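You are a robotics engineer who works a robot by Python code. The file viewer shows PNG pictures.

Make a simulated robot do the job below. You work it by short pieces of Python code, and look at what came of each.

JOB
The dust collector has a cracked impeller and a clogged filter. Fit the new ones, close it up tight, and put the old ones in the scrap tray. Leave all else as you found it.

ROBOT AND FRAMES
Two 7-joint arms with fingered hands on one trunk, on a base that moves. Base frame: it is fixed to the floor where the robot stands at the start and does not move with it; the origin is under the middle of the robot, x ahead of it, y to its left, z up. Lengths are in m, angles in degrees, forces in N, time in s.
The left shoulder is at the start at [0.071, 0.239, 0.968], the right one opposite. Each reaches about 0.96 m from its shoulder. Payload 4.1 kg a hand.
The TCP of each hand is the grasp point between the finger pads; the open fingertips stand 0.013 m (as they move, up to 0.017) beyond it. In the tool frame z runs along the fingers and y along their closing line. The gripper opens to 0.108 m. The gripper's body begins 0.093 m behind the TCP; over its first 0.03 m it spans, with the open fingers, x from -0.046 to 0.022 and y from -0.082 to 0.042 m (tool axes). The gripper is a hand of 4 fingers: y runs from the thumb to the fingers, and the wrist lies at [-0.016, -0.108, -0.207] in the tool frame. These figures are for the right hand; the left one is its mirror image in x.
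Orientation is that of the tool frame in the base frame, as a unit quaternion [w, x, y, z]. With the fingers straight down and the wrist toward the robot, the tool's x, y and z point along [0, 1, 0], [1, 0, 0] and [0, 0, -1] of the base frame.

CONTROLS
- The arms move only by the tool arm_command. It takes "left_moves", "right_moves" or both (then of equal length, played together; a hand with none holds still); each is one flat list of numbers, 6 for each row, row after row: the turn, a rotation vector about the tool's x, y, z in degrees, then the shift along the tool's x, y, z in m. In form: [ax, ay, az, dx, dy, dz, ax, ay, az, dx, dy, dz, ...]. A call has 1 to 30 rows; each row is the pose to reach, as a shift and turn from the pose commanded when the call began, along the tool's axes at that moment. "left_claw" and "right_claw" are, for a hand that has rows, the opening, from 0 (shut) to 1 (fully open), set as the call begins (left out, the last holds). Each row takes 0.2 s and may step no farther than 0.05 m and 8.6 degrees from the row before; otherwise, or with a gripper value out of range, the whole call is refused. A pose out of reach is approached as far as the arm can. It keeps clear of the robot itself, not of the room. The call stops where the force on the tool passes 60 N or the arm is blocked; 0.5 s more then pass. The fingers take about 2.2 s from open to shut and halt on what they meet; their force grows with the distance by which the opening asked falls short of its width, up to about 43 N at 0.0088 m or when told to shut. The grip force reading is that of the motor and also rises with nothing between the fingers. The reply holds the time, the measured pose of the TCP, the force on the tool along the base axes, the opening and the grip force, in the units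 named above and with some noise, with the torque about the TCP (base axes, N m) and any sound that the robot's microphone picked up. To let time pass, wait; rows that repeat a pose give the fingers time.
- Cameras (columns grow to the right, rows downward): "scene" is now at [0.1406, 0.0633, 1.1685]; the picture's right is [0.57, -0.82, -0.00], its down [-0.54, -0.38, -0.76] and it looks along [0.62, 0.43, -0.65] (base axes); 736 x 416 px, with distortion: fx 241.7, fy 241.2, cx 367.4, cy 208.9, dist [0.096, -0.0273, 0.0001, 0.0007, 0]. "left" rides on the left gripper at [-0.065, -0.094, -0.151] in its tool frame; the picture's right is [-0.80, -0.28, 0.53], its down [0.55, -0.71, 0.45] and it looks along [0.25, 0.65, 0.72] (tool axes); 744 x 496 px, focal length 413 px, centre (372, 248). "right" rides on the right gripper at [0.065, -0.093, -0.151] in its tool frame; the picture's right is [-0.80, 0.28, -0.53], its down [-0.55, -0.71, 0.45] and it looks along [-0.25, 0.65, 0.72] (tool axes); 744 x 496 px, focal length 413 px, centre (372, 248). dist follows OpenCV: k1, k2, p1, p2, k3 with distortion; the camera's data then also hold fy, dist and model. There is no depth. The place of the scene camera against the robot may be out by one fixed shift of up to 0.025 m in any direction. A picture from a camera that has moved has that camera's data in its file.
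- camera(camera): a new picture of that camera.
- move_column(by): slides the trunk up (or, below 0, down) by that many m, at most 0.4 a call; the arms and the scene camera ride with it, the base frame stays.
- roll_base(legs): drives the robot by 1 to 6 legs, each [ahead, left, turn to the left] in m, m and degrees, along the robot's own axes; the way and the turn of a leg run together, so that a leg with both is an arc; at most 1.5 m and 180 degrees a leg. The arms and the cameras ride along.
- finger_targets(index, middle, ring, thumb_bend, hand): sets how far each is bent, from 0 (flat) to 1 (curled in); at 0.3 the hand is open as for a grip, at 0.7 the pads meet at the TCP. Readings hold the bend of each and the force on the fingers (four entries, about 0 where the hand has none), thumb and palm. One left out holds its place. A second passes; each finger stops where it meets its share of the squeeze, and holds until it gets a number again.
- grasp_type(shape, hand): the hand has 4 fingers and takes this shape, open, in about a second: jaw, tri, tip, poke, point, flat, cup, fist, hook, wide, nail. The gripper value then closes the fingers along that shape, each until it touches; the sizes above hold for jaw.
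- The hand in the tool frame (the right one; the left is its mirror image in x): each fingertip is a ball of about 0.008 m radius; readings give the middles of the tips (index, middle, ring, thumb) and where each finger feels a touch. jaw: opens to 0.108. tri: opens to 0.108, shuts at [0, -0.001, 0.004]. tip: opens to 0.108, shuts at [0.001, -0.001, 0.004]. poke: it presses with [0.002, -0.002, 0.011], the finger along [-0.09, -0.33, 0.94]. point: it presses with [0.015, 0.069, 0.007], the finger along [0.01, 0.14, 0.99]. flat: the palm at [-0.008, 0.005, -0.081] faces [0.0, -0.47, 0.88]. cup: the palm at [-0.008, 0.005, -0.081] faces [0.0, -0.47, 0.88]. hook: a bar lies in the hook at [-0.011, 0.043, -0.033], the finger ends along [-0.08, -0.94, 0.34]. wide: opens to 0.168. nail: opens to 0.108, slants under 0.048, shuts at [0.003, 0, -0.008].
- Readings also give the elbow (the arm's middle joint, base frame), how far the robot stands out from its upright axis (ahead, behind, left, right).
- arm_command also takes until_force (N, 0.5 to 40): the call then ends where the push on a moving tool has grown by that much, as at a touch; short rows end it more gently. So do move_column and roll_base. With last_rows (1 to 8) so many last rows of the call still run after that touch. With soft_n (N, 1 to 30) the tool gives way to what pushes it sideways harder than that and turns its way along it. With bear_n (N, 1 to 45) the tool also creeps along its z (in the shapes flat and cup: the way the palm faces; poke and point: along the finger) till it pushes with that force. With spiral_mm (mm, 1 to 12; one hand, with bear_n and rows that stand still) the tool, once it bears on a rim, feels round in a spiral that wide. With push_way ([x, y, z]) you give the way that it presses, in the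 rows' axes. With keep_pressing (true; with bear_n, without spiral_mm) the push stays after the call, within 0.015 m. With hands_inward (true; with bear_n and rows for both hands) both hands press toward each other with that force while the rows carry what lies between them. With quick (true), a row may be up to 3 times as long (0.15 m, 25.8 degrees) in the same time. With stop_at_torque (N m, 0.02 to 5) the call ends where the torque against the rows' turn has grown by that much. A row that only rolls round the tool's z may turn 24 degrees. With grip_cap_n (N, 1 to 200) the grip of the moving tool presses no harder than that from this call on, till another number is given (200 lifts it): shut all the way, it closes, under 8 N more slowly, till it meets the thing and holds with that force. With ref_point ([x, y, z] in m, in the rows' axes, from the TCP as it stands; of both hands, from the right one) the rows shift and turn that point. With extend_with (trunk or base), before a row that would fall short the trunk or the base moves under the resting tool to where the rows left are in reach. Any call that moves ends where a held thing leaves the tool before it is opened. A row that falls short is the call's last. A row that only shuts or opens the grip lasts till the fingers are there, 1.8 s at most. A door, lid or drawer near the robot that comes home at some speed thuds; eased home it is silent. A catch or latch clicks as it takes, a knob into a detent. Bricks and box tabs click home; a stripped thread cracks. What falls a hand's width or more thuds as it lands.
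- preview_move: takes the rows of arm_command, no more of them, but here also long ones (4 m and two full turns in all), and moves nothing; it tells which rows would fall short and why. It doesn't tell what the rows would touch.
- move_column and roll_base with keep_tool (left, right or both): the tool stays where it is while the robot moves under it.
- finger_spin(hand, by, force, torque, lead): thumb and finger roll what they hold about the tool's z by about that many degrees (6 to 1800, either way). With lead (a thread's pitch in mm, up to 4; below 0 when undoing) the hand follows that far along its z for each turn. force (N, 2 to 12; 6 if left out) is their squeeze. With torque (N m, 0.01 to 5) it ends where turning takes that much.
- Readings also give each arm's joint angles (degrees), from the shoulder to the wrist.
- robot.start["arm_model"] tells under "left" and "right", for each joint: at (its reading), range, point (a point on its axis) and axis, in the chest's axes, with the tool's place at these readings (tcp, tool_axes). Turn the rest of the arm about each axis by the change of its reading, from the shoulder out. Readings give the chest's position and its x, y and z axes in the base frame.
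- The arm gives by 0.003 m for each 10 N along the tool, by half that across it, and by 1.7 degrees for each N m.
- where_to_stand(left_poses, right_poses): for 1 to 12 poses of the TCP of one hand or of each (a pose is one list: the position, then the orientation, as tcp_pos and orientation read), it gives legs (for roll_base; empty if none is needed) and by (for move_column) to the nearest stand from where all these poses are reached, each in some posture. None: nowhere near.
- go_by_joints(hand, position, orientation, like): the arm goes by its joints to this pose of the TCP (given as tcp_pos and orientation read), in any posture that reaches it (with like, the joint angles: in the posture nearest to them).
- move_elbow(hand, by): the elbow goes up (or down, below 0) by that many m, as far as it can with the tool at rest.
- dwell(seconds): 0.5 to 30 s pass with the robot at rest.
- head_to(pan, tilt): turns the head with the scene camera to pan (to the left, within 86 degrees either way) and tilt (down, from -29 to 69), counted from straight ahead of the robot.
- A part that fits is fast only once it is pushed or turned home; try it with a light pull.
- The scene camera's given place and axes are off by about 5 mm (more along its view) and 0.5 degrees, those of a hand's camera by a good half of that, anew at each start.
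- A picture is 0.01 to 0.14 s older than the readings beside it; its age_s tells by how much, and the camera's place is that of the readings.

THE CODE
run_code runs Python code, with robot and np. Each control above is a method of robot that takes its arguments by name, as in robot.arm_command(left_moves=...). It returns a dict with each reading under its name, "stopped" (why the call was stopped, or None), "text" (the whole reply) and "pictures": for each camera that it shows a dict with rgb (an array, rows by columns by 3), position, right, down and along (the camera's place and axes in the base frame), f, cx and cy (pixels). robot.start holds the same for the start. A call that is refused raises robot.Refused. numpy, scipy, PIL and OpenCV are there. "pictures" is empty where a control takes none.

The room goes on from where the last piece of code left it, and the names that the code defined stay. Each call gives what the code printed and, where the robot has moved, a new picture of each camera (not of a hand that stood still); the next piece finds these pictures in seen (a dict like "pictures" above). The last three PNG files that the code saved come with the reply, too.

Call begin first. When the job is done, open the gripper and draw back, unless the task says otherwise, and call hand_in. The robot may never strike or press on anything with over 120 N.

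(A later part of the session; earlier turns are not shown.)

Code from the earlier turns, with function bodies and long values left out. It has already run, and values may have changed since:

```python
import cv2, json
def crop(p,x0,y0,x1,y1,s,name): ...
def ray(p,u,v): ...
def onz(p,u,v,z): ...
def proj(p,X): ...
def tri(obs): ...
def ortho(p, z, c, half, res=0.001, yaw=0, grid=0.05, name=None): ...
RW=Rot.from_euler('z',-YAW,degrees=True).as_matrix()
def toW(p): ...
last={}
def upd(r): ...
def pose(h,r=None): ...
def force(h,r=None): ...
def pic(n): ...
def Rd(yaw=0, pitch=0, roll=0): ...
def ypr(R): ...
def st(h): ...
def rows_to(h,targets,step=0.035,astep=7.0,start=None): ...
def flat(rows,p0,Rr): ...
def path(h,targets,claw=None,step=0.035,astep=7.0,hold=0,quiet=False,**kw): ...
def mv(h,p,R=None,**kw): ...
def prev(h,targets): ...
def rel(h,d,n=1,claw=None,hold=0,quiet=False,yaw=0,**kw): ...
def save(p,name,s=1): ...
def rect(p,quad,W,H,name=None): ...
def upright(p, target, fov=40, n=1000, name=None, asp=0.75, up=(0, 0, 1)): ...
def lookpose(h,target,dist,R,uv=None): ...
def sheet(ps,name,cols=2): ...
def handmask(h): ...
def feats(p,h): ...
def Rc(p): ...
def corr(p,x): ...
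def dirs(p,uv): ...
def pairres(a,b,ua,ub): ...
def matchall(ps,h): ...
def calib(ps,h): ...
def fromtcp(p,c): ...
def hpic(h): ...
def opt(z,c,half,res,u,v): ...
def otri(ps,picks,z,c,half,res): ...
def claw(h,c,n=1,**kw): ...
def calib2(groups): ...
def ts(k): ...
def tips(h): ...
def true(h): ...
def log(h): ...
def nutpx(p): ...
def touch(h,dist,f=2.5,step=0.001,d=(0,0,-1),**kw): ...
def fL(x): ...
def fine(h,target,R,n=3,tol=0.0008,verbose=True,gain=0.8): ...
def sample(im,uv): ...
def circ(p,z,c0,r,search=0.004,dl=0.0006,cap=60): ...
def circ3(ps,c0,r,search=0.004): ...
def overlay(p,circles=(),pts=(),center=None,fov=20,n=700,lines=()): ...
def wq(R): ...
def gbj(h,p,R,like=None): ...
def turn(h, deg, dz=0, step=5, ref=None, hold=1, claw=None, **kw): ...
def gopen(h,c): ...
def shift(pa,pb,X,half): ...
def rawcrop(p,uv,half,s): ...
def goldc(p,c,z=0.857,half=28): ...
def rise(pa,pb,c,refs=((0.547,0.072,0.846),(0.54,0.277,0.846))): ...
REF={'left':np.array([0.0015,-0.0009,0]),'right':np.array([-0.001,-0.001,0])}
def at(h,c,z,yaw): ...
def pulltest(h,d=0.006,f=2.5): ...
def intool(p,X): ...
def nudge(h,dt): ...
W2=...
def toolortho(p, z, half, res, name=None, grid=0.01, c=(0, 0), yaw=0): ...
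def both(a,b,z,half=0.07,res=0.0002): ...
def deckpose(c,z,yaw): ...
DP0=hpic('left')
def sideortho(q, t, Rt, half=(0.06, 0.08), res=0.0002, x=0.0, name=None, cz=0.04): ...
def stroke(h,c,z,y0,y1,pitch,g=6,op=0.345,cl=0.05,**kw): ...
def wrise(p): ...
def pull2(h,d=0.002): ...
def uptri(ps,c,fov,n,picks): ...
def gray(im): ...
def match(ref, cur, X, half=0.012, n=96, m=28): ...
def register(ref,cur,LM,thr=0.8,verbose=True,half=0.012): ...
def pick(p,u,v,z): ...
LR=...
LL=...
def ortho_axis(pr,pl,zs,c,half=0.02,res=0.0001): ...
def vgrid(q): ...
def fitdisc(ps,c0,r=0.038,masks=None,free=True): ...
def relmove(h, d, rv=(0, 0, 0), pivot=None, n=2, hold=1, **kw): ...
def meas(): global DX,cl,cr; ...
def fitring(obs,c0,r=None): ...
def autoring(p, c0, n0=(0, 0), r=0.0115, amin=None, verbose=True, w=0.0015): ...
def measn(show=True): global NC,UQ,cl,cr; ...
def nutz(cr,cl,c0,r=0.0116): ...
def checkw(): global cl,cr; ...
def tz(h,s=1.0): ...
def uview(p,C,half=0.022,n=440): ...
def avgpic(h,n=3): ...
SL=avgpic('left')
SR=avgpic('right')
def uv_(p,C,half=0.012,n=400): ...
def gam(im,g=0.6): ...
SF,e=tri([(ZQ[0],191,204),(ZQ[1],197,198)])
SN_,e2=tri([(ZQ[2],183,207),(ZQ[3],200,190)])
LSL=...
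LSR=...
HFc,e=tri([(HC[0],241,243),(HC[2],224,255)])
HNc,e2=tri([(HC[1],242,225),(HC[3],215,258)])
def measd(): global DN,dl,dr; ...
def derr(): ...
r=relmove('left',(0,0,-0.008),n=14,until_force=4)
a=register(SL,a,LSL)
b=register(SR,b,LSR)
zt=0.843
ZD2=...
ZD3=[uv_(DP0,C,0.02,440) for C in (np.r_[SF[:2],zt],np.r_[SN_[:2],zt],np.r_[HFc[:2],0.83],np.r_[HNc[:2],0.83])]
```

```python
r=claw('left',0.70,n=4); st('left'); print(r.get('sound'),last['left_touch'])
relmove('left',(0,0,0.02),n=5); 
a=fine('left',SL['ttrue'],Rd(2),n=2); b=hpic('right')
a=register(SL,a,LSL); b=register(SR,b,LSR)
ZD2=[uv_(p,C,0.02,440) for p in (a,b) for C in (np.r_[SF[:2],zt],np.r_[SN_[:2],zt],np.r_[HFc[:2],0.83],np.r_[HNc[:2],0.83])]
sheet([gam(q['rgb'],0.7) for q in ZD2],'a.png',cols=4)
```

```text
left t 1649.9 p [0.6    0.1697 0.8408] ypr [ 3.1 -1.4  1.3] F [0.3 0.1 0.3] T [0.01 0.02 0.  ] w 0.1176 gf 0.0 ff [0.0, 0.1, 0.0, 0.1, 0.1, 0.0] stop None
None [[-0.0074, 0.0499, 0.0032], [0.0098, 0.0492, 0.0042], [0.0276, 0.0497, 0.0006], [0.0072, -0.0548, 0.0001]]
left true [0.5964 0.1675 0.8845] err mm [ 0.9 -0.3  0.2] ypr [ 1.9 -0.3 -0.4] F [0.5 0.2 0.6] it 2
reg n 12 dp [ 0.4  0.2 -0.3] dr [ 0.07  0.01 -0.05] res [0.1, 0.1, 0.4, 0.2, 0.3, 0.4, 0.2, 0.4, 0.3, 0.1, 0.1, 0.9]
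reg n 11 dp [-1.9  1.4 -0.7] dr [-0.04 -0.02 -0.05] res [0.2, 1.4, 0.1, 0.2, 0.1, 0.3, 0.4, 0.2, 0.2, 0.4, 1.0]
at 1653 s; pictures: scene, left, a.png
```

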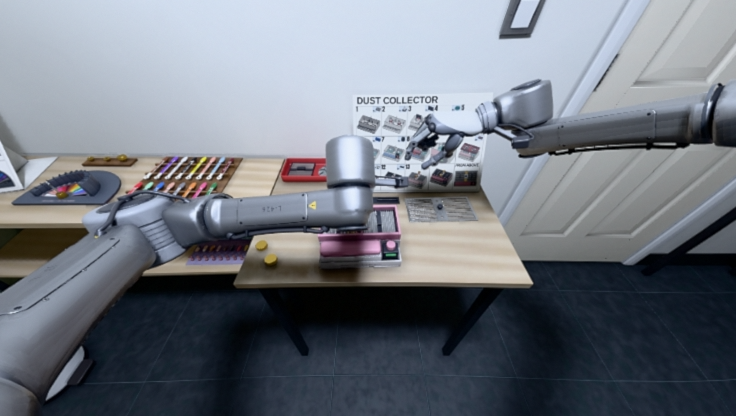

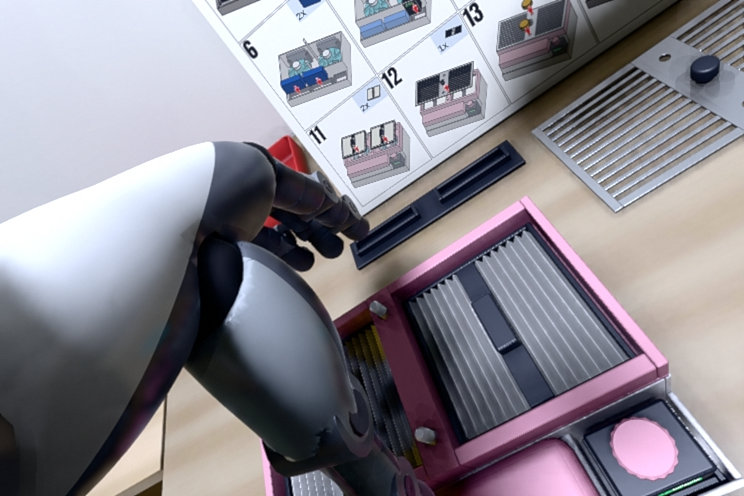

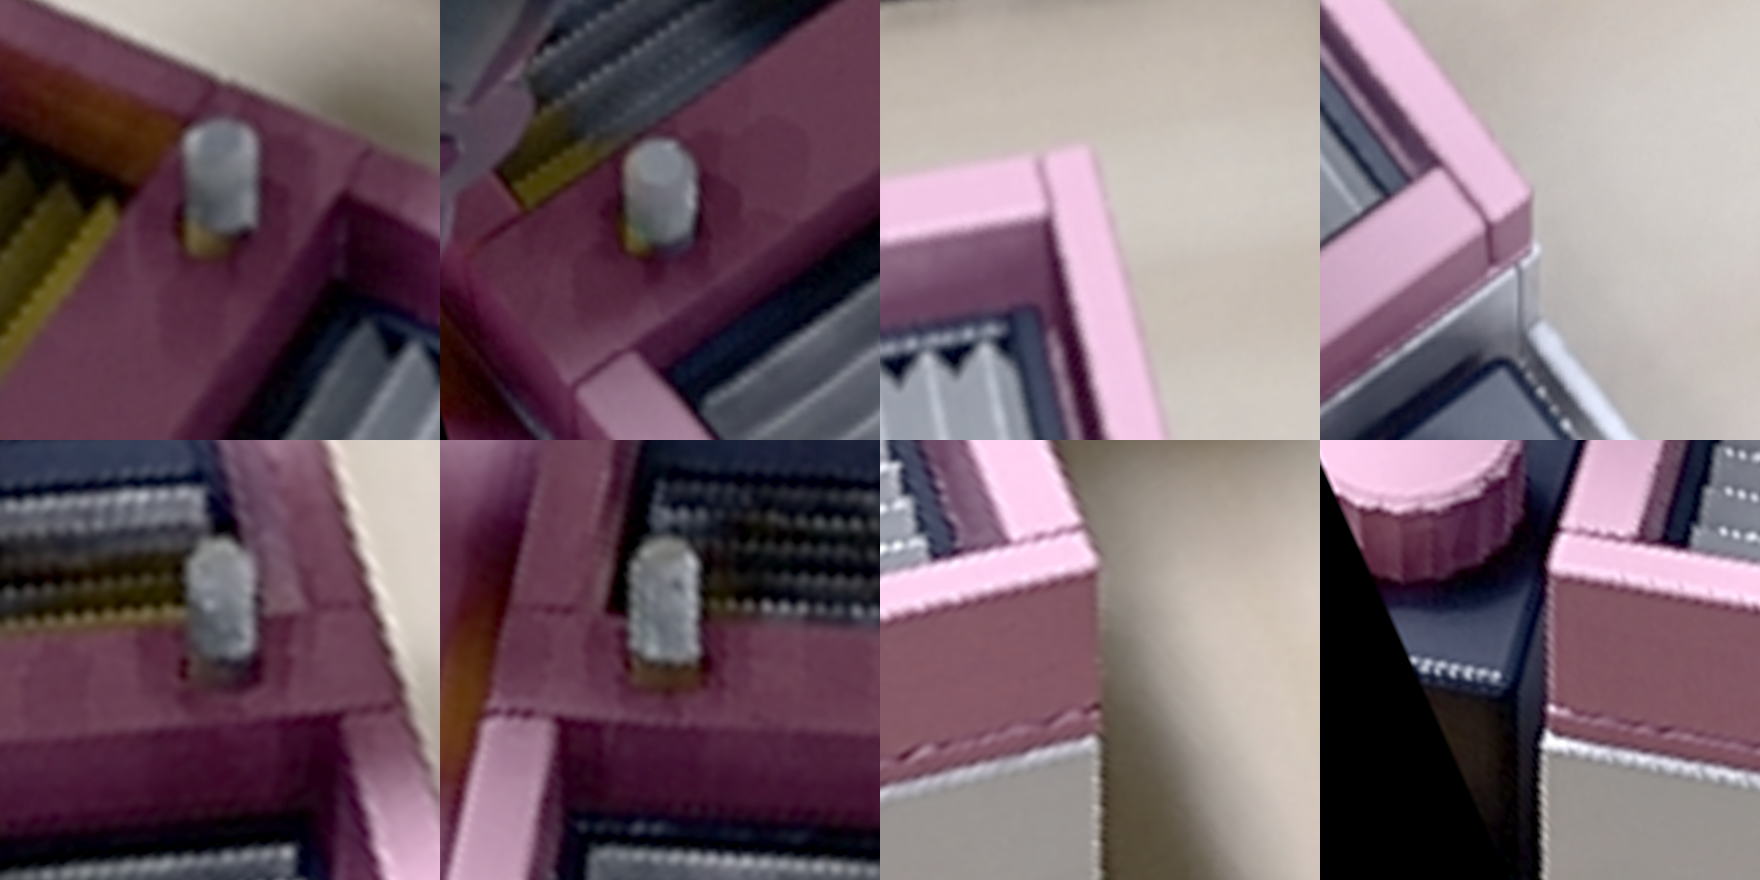

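```python
pk=[((220,228),(218,232)),((220,225),(228,232)),((210,147),(218,125)),((210,193),(230,130))]
for i,(a_,b_) in enumerate(pk):
    X,e=tri([(ZD2[i],*a_),(ZD2[4+i],*b_)]); print(X,e)
path('left',[((0.597,0.17,0.95),Rd(2)),((0.60,0.34,1.0),Rd(-25,5)),((0.60,0.40,1.0),Rd(-60,10))],step=0.025,astep=6)
upd(robot.grasp_type(shape='tip',hand='left')); gopen('left',0.345)
for q in W2: print(q['ttrue'],ypr(q['Rtrue']).round(1))
mv('right',(0.58,-0.03,0.98),Rd(40,10),step=0.025,astep=6); print(last['right_joint angles'],last['left_joint angles'])
```

```text
[0.6307 0.1774 0.8418] [0.0001, 0.0001]
[0.5589 0.175  0.8412] [0.0003, 0.0003]
[0.6507 0.0757 0.8415] [0.0002, 0.0002]
[0.5471 0.0717 0.8412] [0.0002, 0.0002]
left t 1657.3 p [0.6005 0.3984 1.    ] ypr [-60.   10.    0.1] F [ 0.5 -0.2 -0.6] T [0.01 0.01 0.  ] w 0.1177 gf 0.1 ff [0.0, 0.1, 0.1, 0.0, 0.1, 0.1] stop None
[0.5905 0.092  0.9305] [24.9  9.4  0.3]
[0.6256 0.1051 0.9194] [ 19.6 -18.   -0.1]
[0.5394 0.1213 0.9301] [-35.   -4.9  -0. ]
right t 1662.3 p [ 0.5782 -0.0305  0.9801] ypr [40.  10.2 -0.1] F [-0.9  0.1 -0.5] T [-0.02  0.01 -0.04] w 0.0338 gf 0.1 ff [0.1, 0.0, 0.0, 0.0, 0.1, 0.0] stop None
[118.4, 76.5, -139.0, 128.5, 13.4, -13.6, 95.4] [48.9, 75.9, -34.4, 119.4, 98.8, -55.6, -9.4]
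at 1662 s; pictures: scene, right, left
```

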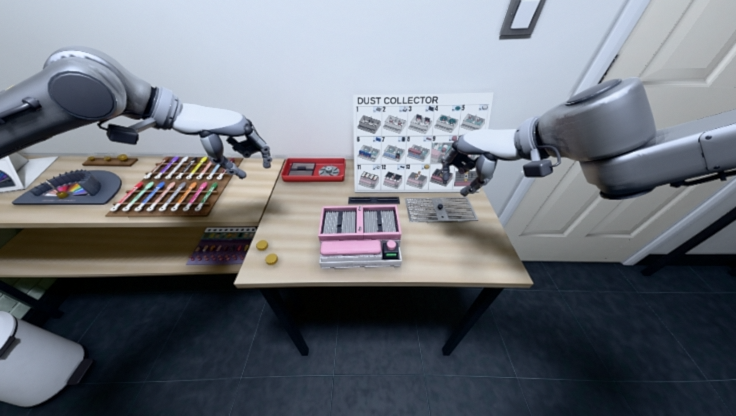

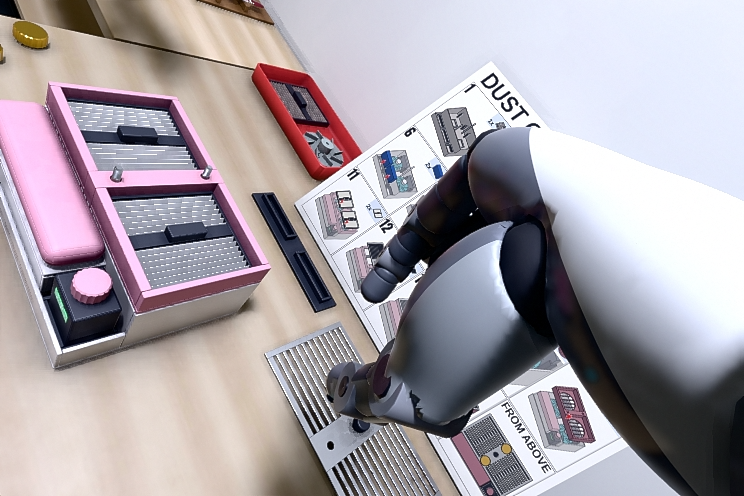

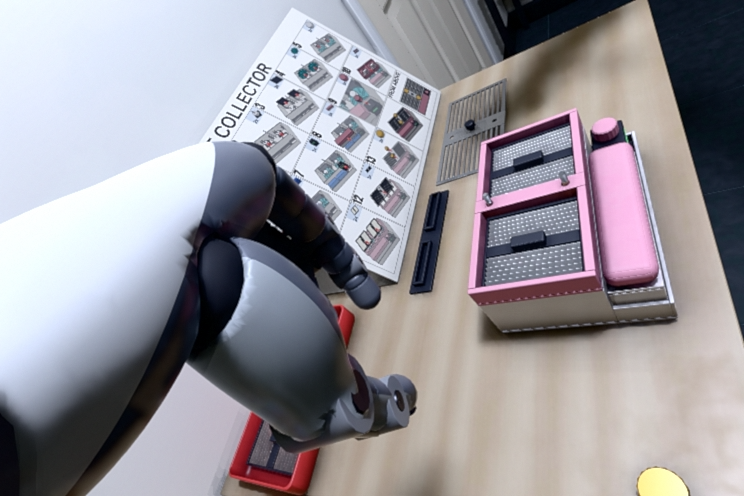

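```python
mv('right',(0.56,-0.10,1.0),Rd(45,0),step=0.025,astep=5); print(last['right_joint angles'],last['right_elbow'])
r=upd(robot.move_elbow(hand='right',by=-0.30)); st('right'); print(last['right_joint angles'],last['right_elbow'])
```

```text
right t 1663.3 p [ 0.5596 -0.1007  1.    ] ypr [45.2  0.4  0.3] F [ 0.1 -0.1 -0.1] T [ 0.01 -0.   -0.02] w 0.0338 gf 0.0 ff [0.1, 0.1, 0.1, 0.1, 0.0, 0.0] stop None
[136.2, 77.0, -147.3, 130.2, 93.9, -14.1, 20.0] [0.3656, -0.2214, 1.3925]
right t 1666.1 p [ 0.5605 -0.1016  0.9995] ypr [45.1  0.1  0.2] F [ 0.3 -0.1  0. ] T [-0.01  0.01  0.03] w 0.0338 gf 0.0 ff [0.0, 0.0, 0.0, 0.0, 0.0, 0.0] stop None
[44.4, 73.0, -27.7, 130.0, 82.1, -70.9, 18.1] [0.4134, -0.2801, 1.1027]
at 1666 s; pictures: scene, right
```

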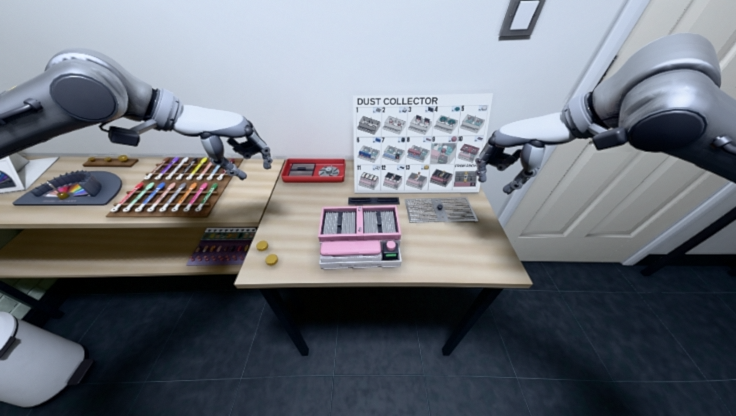

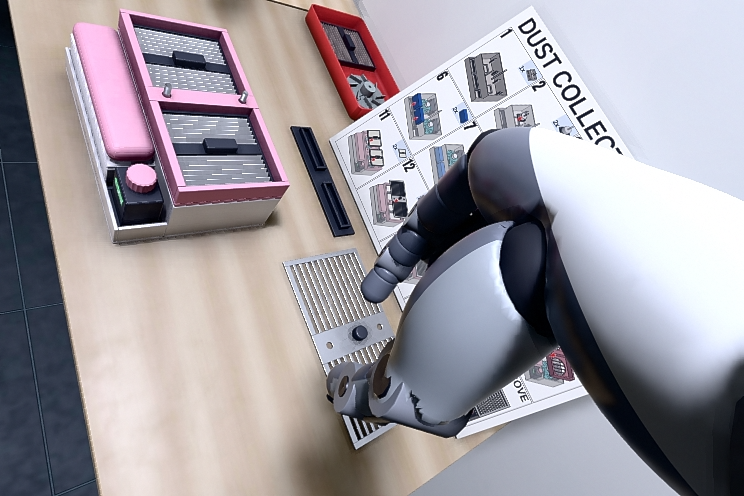

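```python
NW2=[]
for q in W2[:2]:
    mv('right',q['ttrue'],q['Rtrue'],step=0.025,astep=6,quiet=True); NW2.append(fine('right',q['ttrue'],q['Rtrue'],n=2))
LD=[X for X in LR+LL if X[0]<0.548]+[np.array([0.735,0.05,0.765]),np.array([0.77,0.05,0.765]),np.array([0.735,0.22,0.765]),SF,SN_]
NW2r=[register(q,n,LD) for q,n in zip(W2,NW2)]
c=(0.585,0.175)
save(np.vstack([np.hstack([ortho(p,0.8415,c,(0.08,0.125),0.00028,grid=0.02) for p in pair]) for pair in zip(W2,NW2r)]),'a.png')
```

```text
right true [0.5914 0.094  0.9307] err mm [-1.  -2.  -0.2] ypr [25.3  9.3  0.5] F [-0.3 -0.1 -0.4] it 2
right true [0.6259 0.1059 0.921 ] err mm [-0.3 -0.7 -1.6] ypr [ 19.3 -17.8  -0.2] F [0.3 0.1 1.1] it 2
reg n 8 dp [ 2.2 -1.2  2.3] dr [-0.04  0.36 -0.09] res [3.2, 0.9, 1.0, 4.7, 0.9, 0.6, 0.1, 1.4]
reg n 14 dp [ 0.7 -5.2 -1.9] dr [ 0.65  0.25 -0.06] res [1.2, 0.1, 0.6, 0.2, 0.2, 1.1, 0.3, 0.2, 0.5, 3.2, 3.7, 0.4, 0.4, 0.2]
at 1673 s; pictures: scene, right, a.png
```

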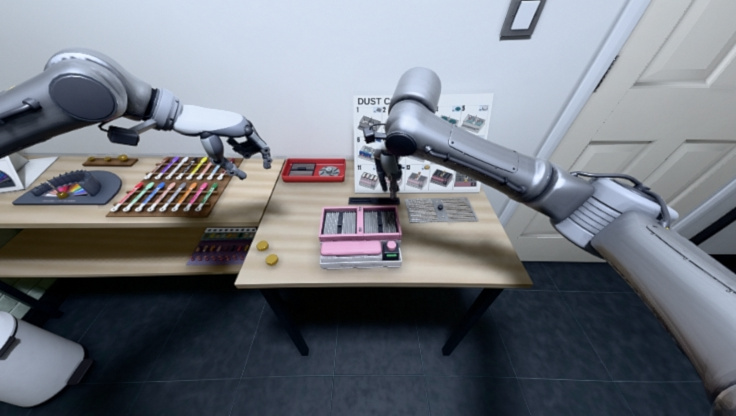

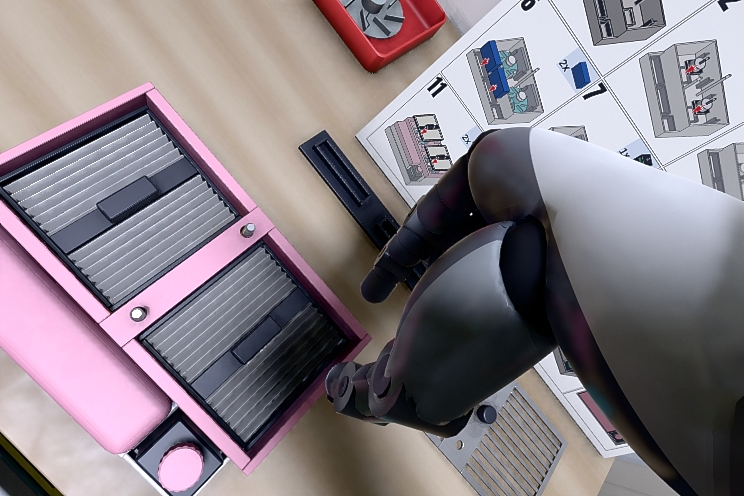

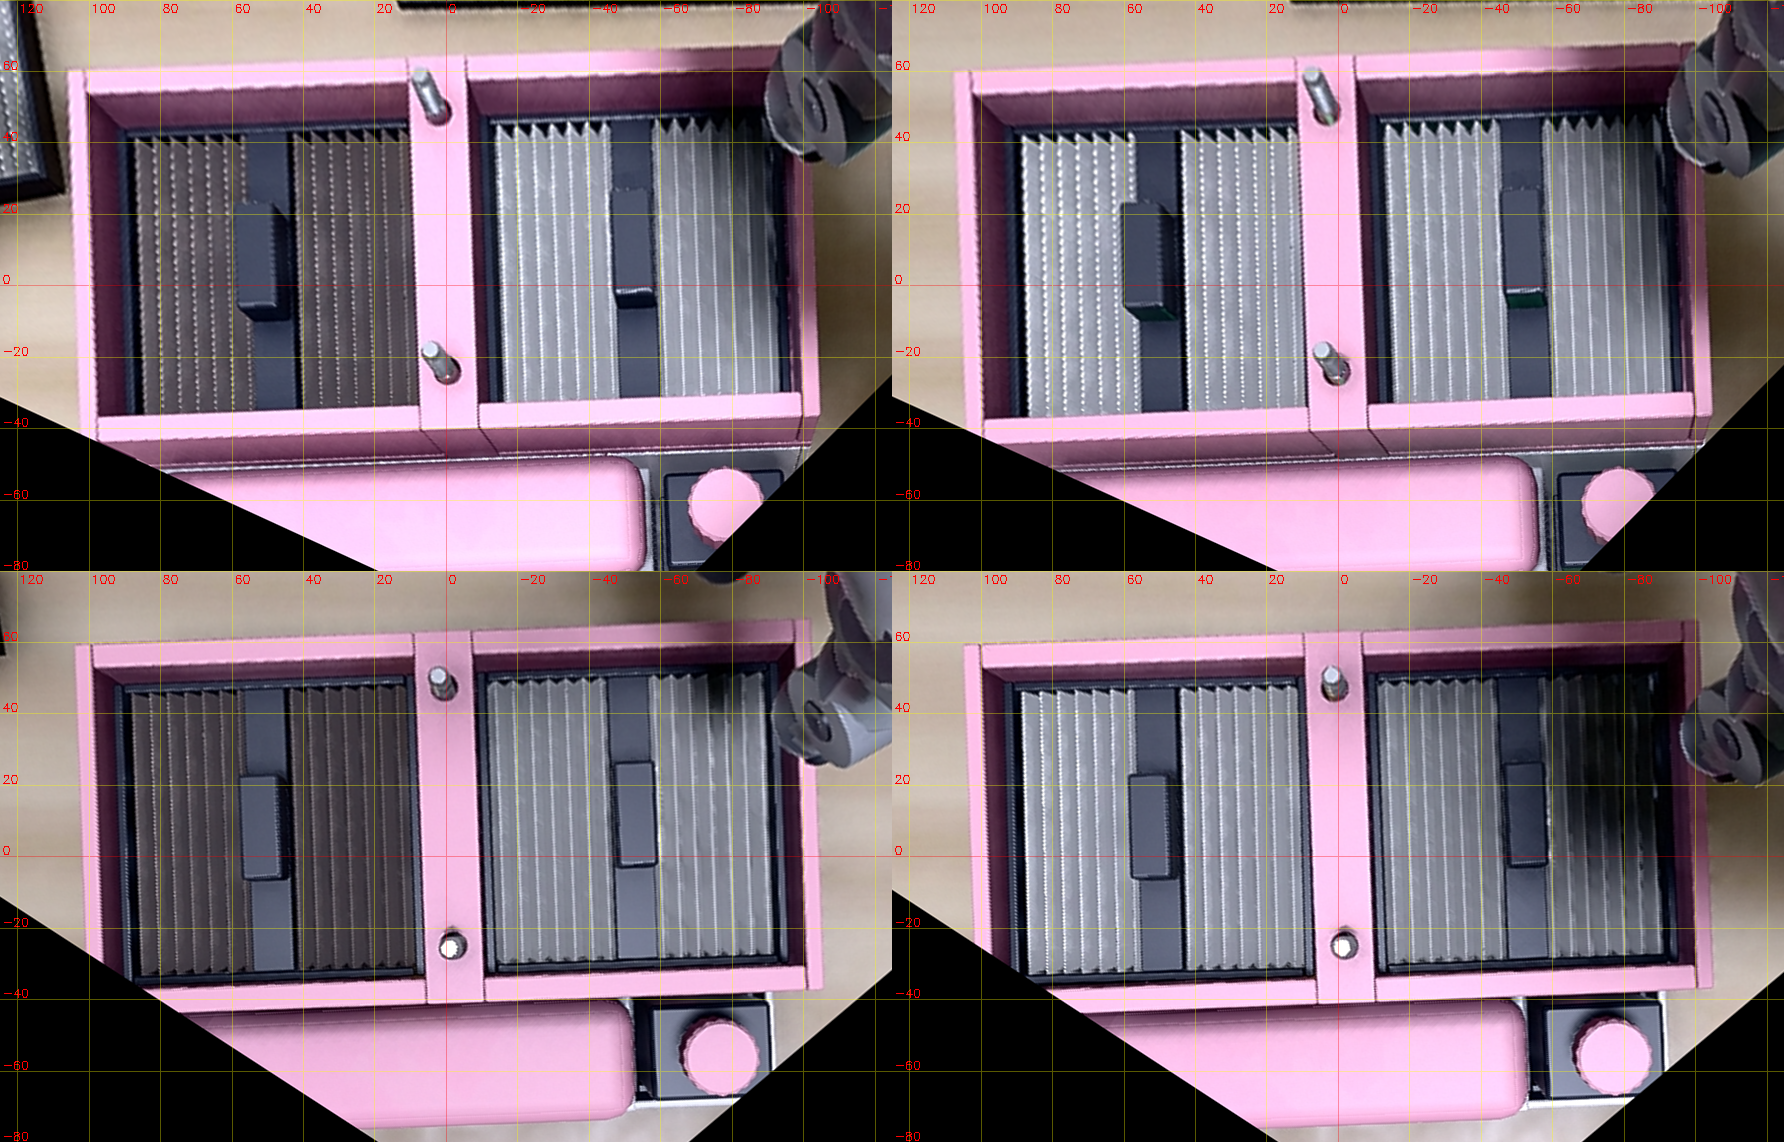

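```python
mv('left',(0.5956,0.325,0.995),Rd(-65,20),step=0.02); 
gopen('right',0.24); REF['right']=np.array([0,-0.0005,0])
mv('right',(0.597,0.174,0.92),Rd(2),step=0.02,astep=5)
fine('right',(0.596,0.175,0.880),Rd(2),n=3)
GR=avgpic('right'); GL=avgpic('left'); print(last['right_joint angles'])
save(np.hstack([cv2.resize(GR['rgb'][:, :500],None,fx=2,fy=2,interpolation=cv2.INTER_CUBIC),cv2.resize(GL['rgb'][:,344:],None,fx=2,fy=2,interpolation=cv2.INTER_CUBIC)]),'a.png')
ZG=[uv_(p,C,0.012,400) for C in (SF,SN_) for p in (GR,GL)]
sheet([gam(q['rgb'],0.7) for q in ZG],'b.png',cols=4)
path('right',[((0.60,0.17,0.91),Rd(2)),((0.70,-0.06,0.90),Rd(2)),((0.715,-0.076,0.83),Rd(2))],step=0.025)
a=fine('right',(0.718,-0.076,0.80),Rd(2),n=2); print(last['right_joint angles'])
save(np.hstack([ortho(a,0.7775,(0.718,-0.076),0.05,0.00015,grid=0.01),ortho(a,0.764,(0.718,-0.076),0.05,0.00015,grid=0.01)]),'c.png')
```

```text
left t 1673.8 p [0.5938 0.3256 0.9944] ypr [-65.1  19.6   0.1] F [-0.2  0.7 -0.1] T [ 0.01  0.02 -0.02] w 0.0382 gf 0.0 ff [0.1, 0.1, 0.0, 0.0, 0.0, 0.0] stop None
right t 1676.2 p [0.5956 0.1743 0.9196] ypr [ 2. -0.  0.] F [ 0.5 -0.1 -0.1] T [ 0.01 -0.02 -0.03] w 0.0243 gf 0.1 ff [0.0, 0.0, 0.0, 0.1, 0.1, 0.0] stop None
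right true [0.5966 0.175  0.8802] err mm [-0.6 -0.  -0.2] ypr [ 2.1 -0.   0. ] F [-1.5 -0.2 -0.4] it 2
[59.3, 25.2, -62.4, 115.7, 29.2, -102.3, 82.6]
right t 1682.0 p [ 0.7156 -0.0748  0.832 ] ypr [ 2. -0.  0.] F [-0.4 -0.2 -0.7] T [-0.03 -0.03 -0.02] w 0.0243 gf 0.1 ff [0.1, 0.0, 0.0, 0.0, 0.0, 0.1] stop None
right true [ 0.719  -0.0753  0.8   ] err mm [-1.  -0.7 -0. ] ypr [ 1.9 -0.   0.1] F [-0.1  0.5  0.1] it 2
[45.9, 46.8, -52.0, 100.6, 33.8, -70.4, 57.3]
at 1684 s; pictures: scene, right, left, a.png, b.png, c.png
```

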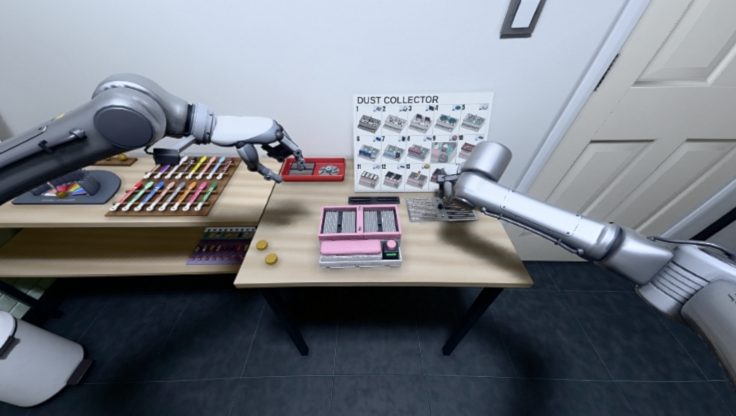

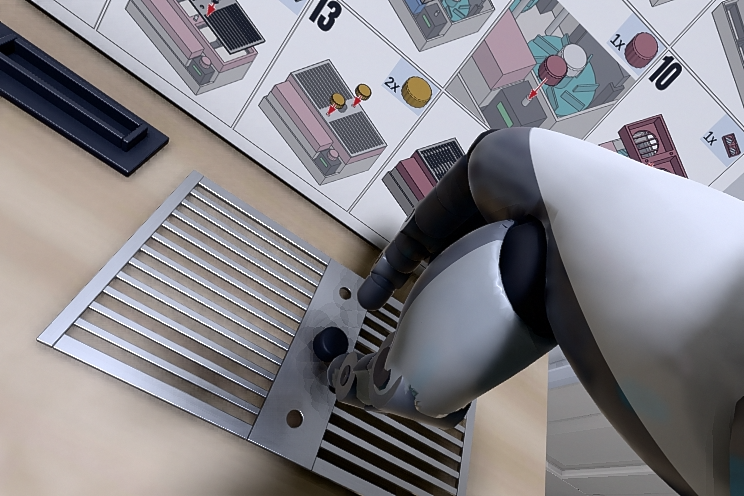

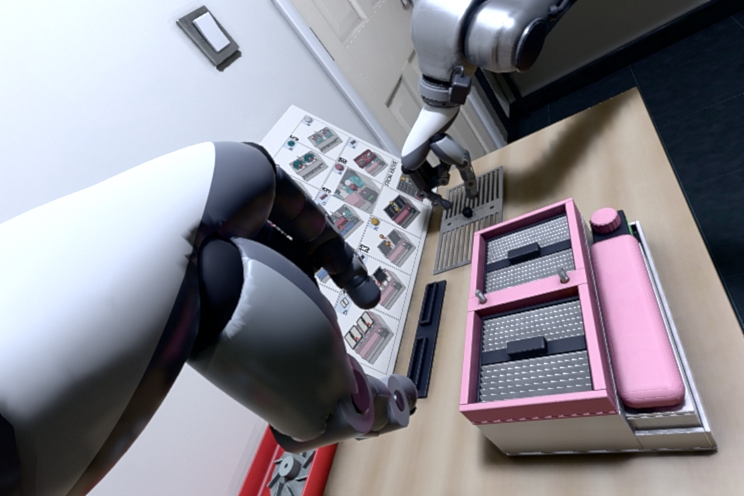

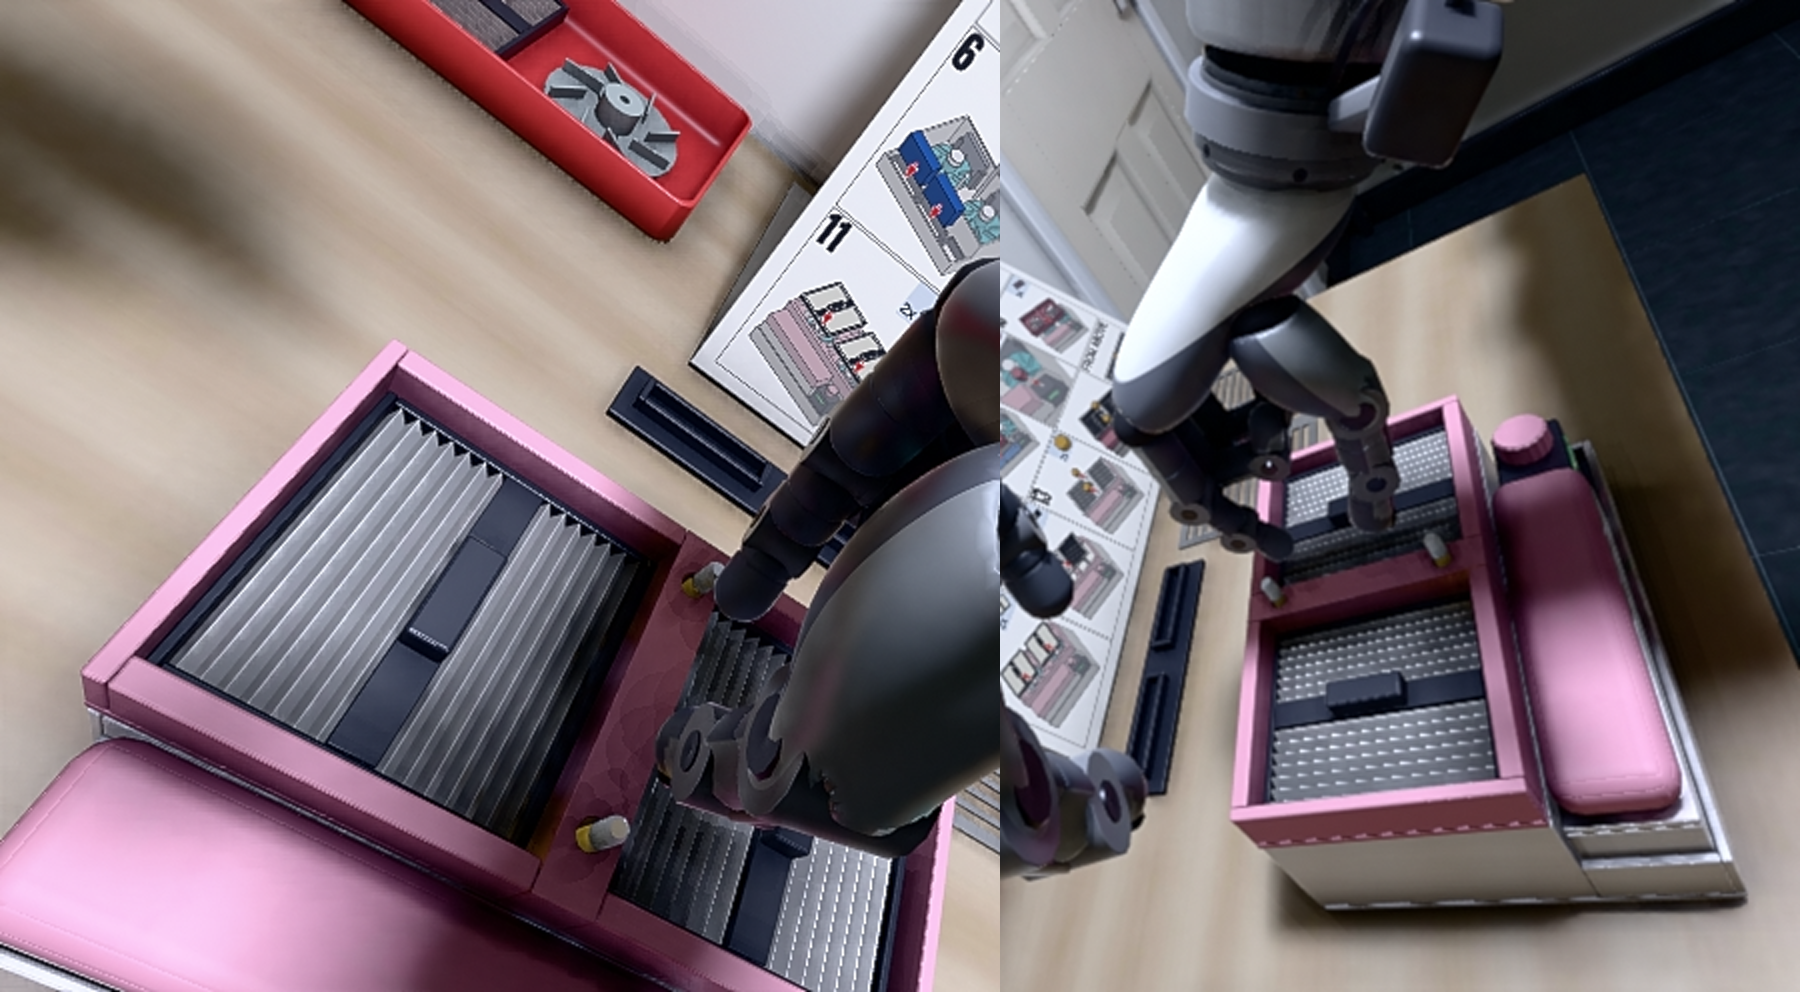

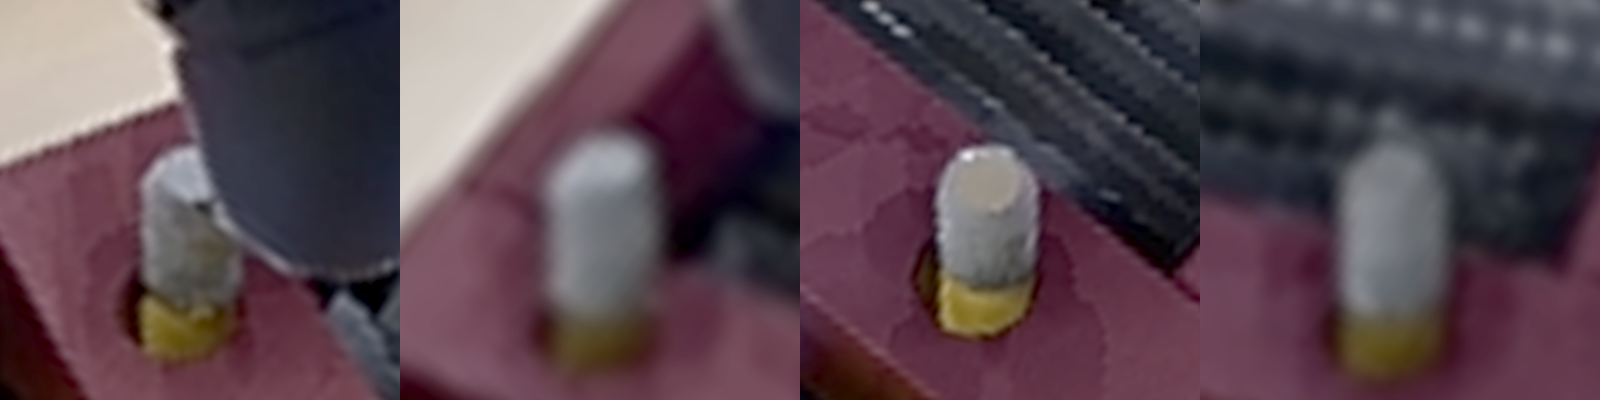

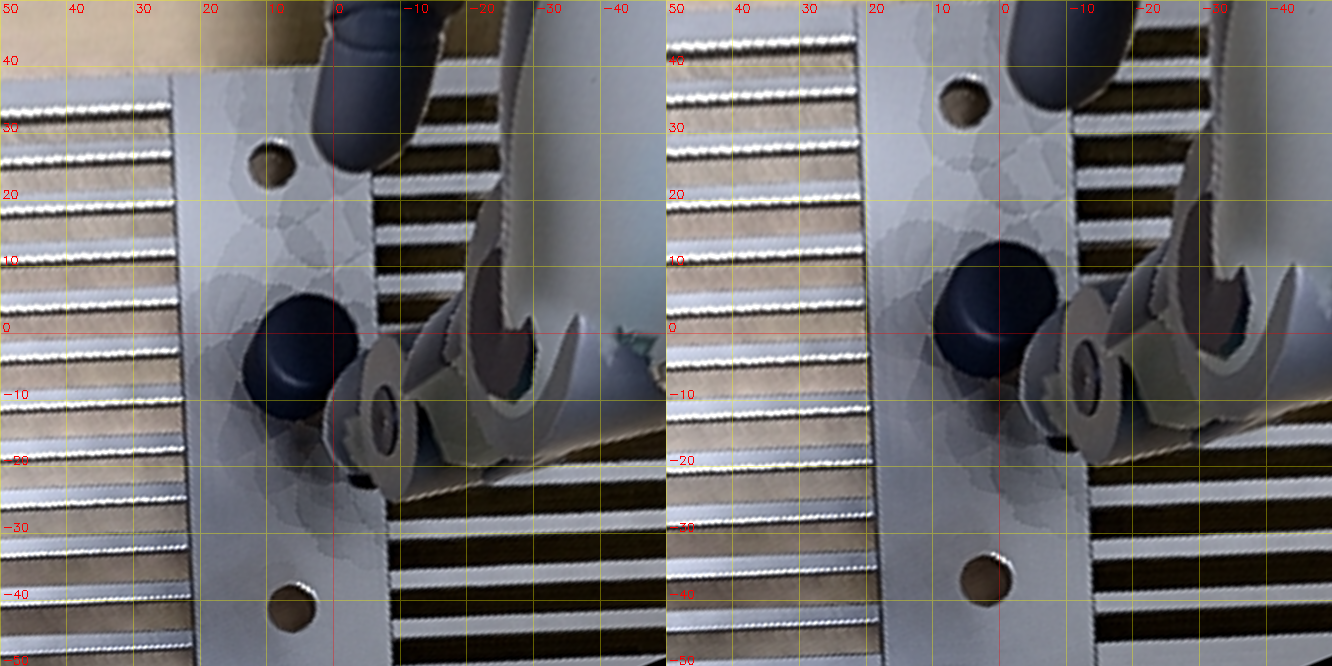

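```python
GF,e=tri([(ZG[0],193,177),(ZG[1],207,158)]); GN,e2=tri([(ZG[2],186,181),(ZG[3],192,168)]); print(GF,e,GN,e2)
GK=np.array([0.7167,-0.0724]); REF['right']=np.array([0.0002,-0.0008,0])
p=fine('right',*at('right',GK,0.784,2.4),n=3)
touch('right',0.010,f=2.0,step=0.0008)
a=hpic('right'); print(a['ttrue'],last['right_touch'])
save(np.hstack([toolortho(a,0.7775-a['ttrue'][2],0.045,0.00012),toolortho(a,0.764-a['ttrue'][2],0.045,0.00012)]),'a.png')
```

```text
[0.6295 0.1786 0.8592] [0.0002, 0.0002] [0.5587 0.1753 0.8583] [0.0001, 0.0001]
right true [ 0.7163 -0.0731  0.7835] err mm [1.2 0.5 0.5] ypr [ 2.5 -0.1  0. ] F [-0.2  0.4  0.8] it 3
right t 1688.3 p [ 0.7173 -0.0695  0.7767] ypr [ 2.5 -0.1 -0.1] F [-1.4  0.2  0.2] T [-0.03  0.    0.01] w 0.0253 gf 0.0 ff [0.1, 0.0, 0.1, 0.0, 0.1, 0.1] stop stopped in row 12 (right hand): the force on the tool changed by as much as was asked; the commanded pose now lies on the row's line, as far along as the tool got
[ 0.7142 -0.0719  0.777 ] [[-0.0002, 0.0113, 0.0039], None, None, [0.0, -0.0132, 0.0025]]
at 1688 s; pictures: scene, right, a.png
```

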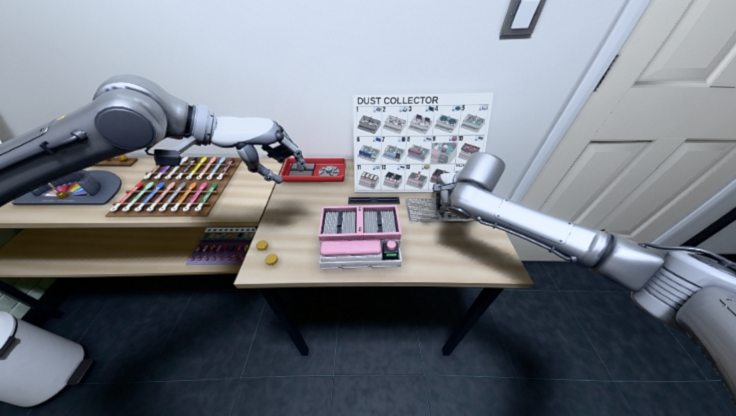

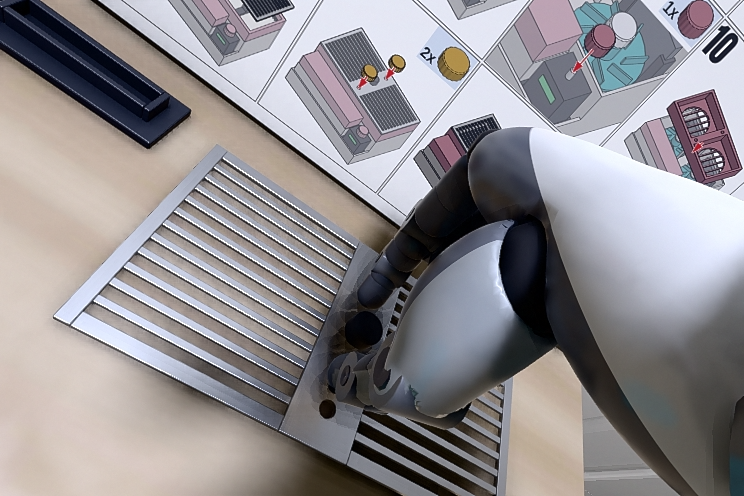

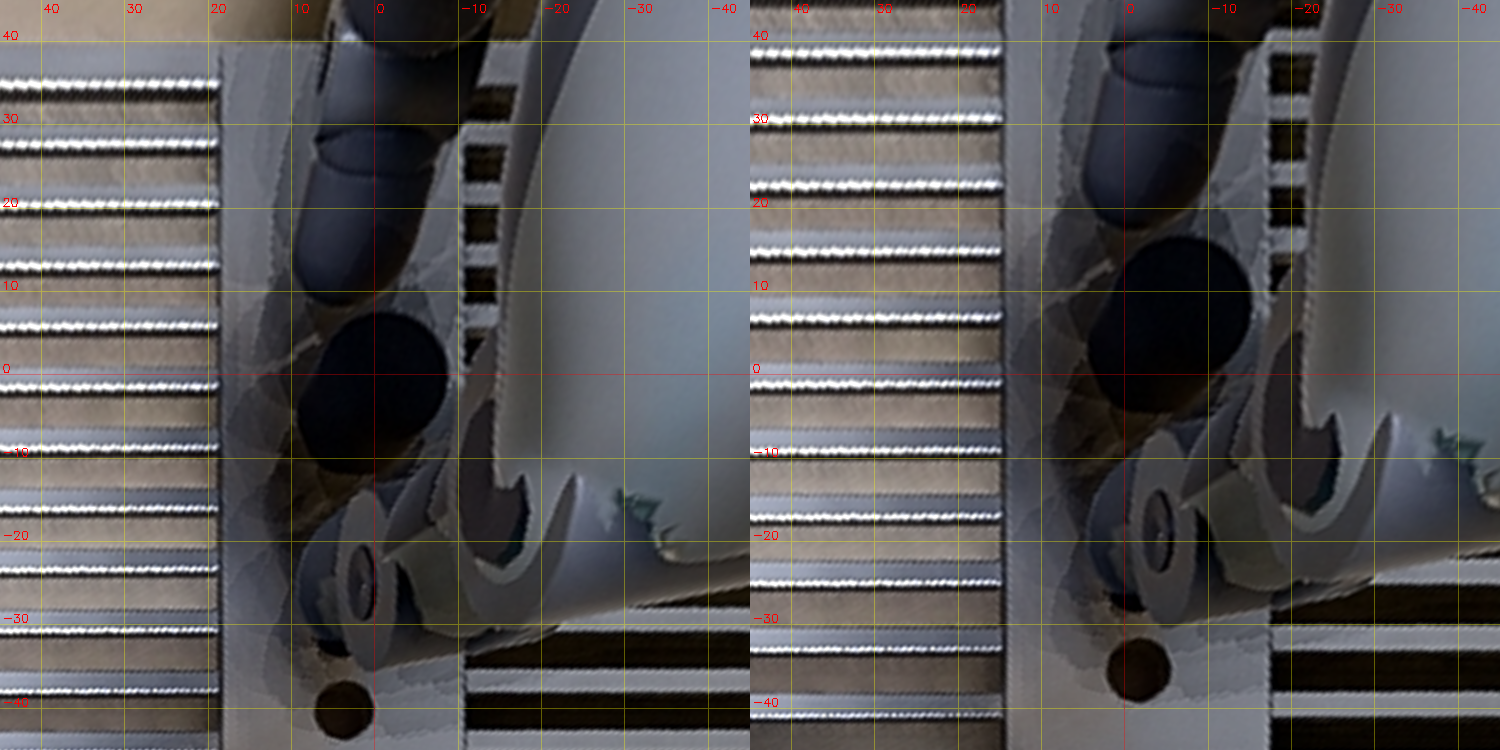

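```python
nudge('right',(-0.0014,0.0004,0))
claw('right',0.03,n=5,grip_cap_n=10); st('right')
GG0=hpic('right'); print(GG0['ttrue'],last['right_fingertips'],last['right_touch'])
rel('right',(0,0,0.016),n=8,hold=2)
GG1=hpic('right'); print(GG1['ttrue'],last['right_touch'])
save(np.vstack([toolortho(q,-0.013,(0.06,0.12),0.0002) for q in (GG0,GG1)]),'a.png')
```

```text
right t 1690.5 p [ 0.7173 -0.0721  0.7756] ypr [ 2.5 -0.1 -0.1] F [-0.2  0.2  0.7] T [ 0.02 -0.05 -0.03] w 0.0112 gf 10.2 ff [9.5, 0.1, 0.1, 0.0, 9.6, 0.0] stop None
[ 0.7172 -0.0728  0.7771] [[0.0017, 0.0137, 0.0042], [-0.0082, -0.0038, -0.0595], [-0.0267, -0.0058, -0.0684], [0.0003, -0.0127, 0.0027]] [[-0.0003, 0.0081, 0.0046], None, None, [-0.0004, -0.0072, 0.0032]]
right t 1693.0 p [ 0.7179 -0.073   0.7924] ypr [ 2.5 -0.1 -0.1] F [-0.4  0.1 -0.8] T [-0.01  0.   -0.03] w 0.0118 gf 10.1 ff [9.3, 0.0, 0.0, 0.0, 9.4, 0.1] stop None
[ 0.7157 -0.0734  0.7936] [[0.0004, 0.0081, 0.0034], None, None, [-0.0005, -0.0085, 0.0041]]
at 1693 s; pictures: scene, right, a.png
```

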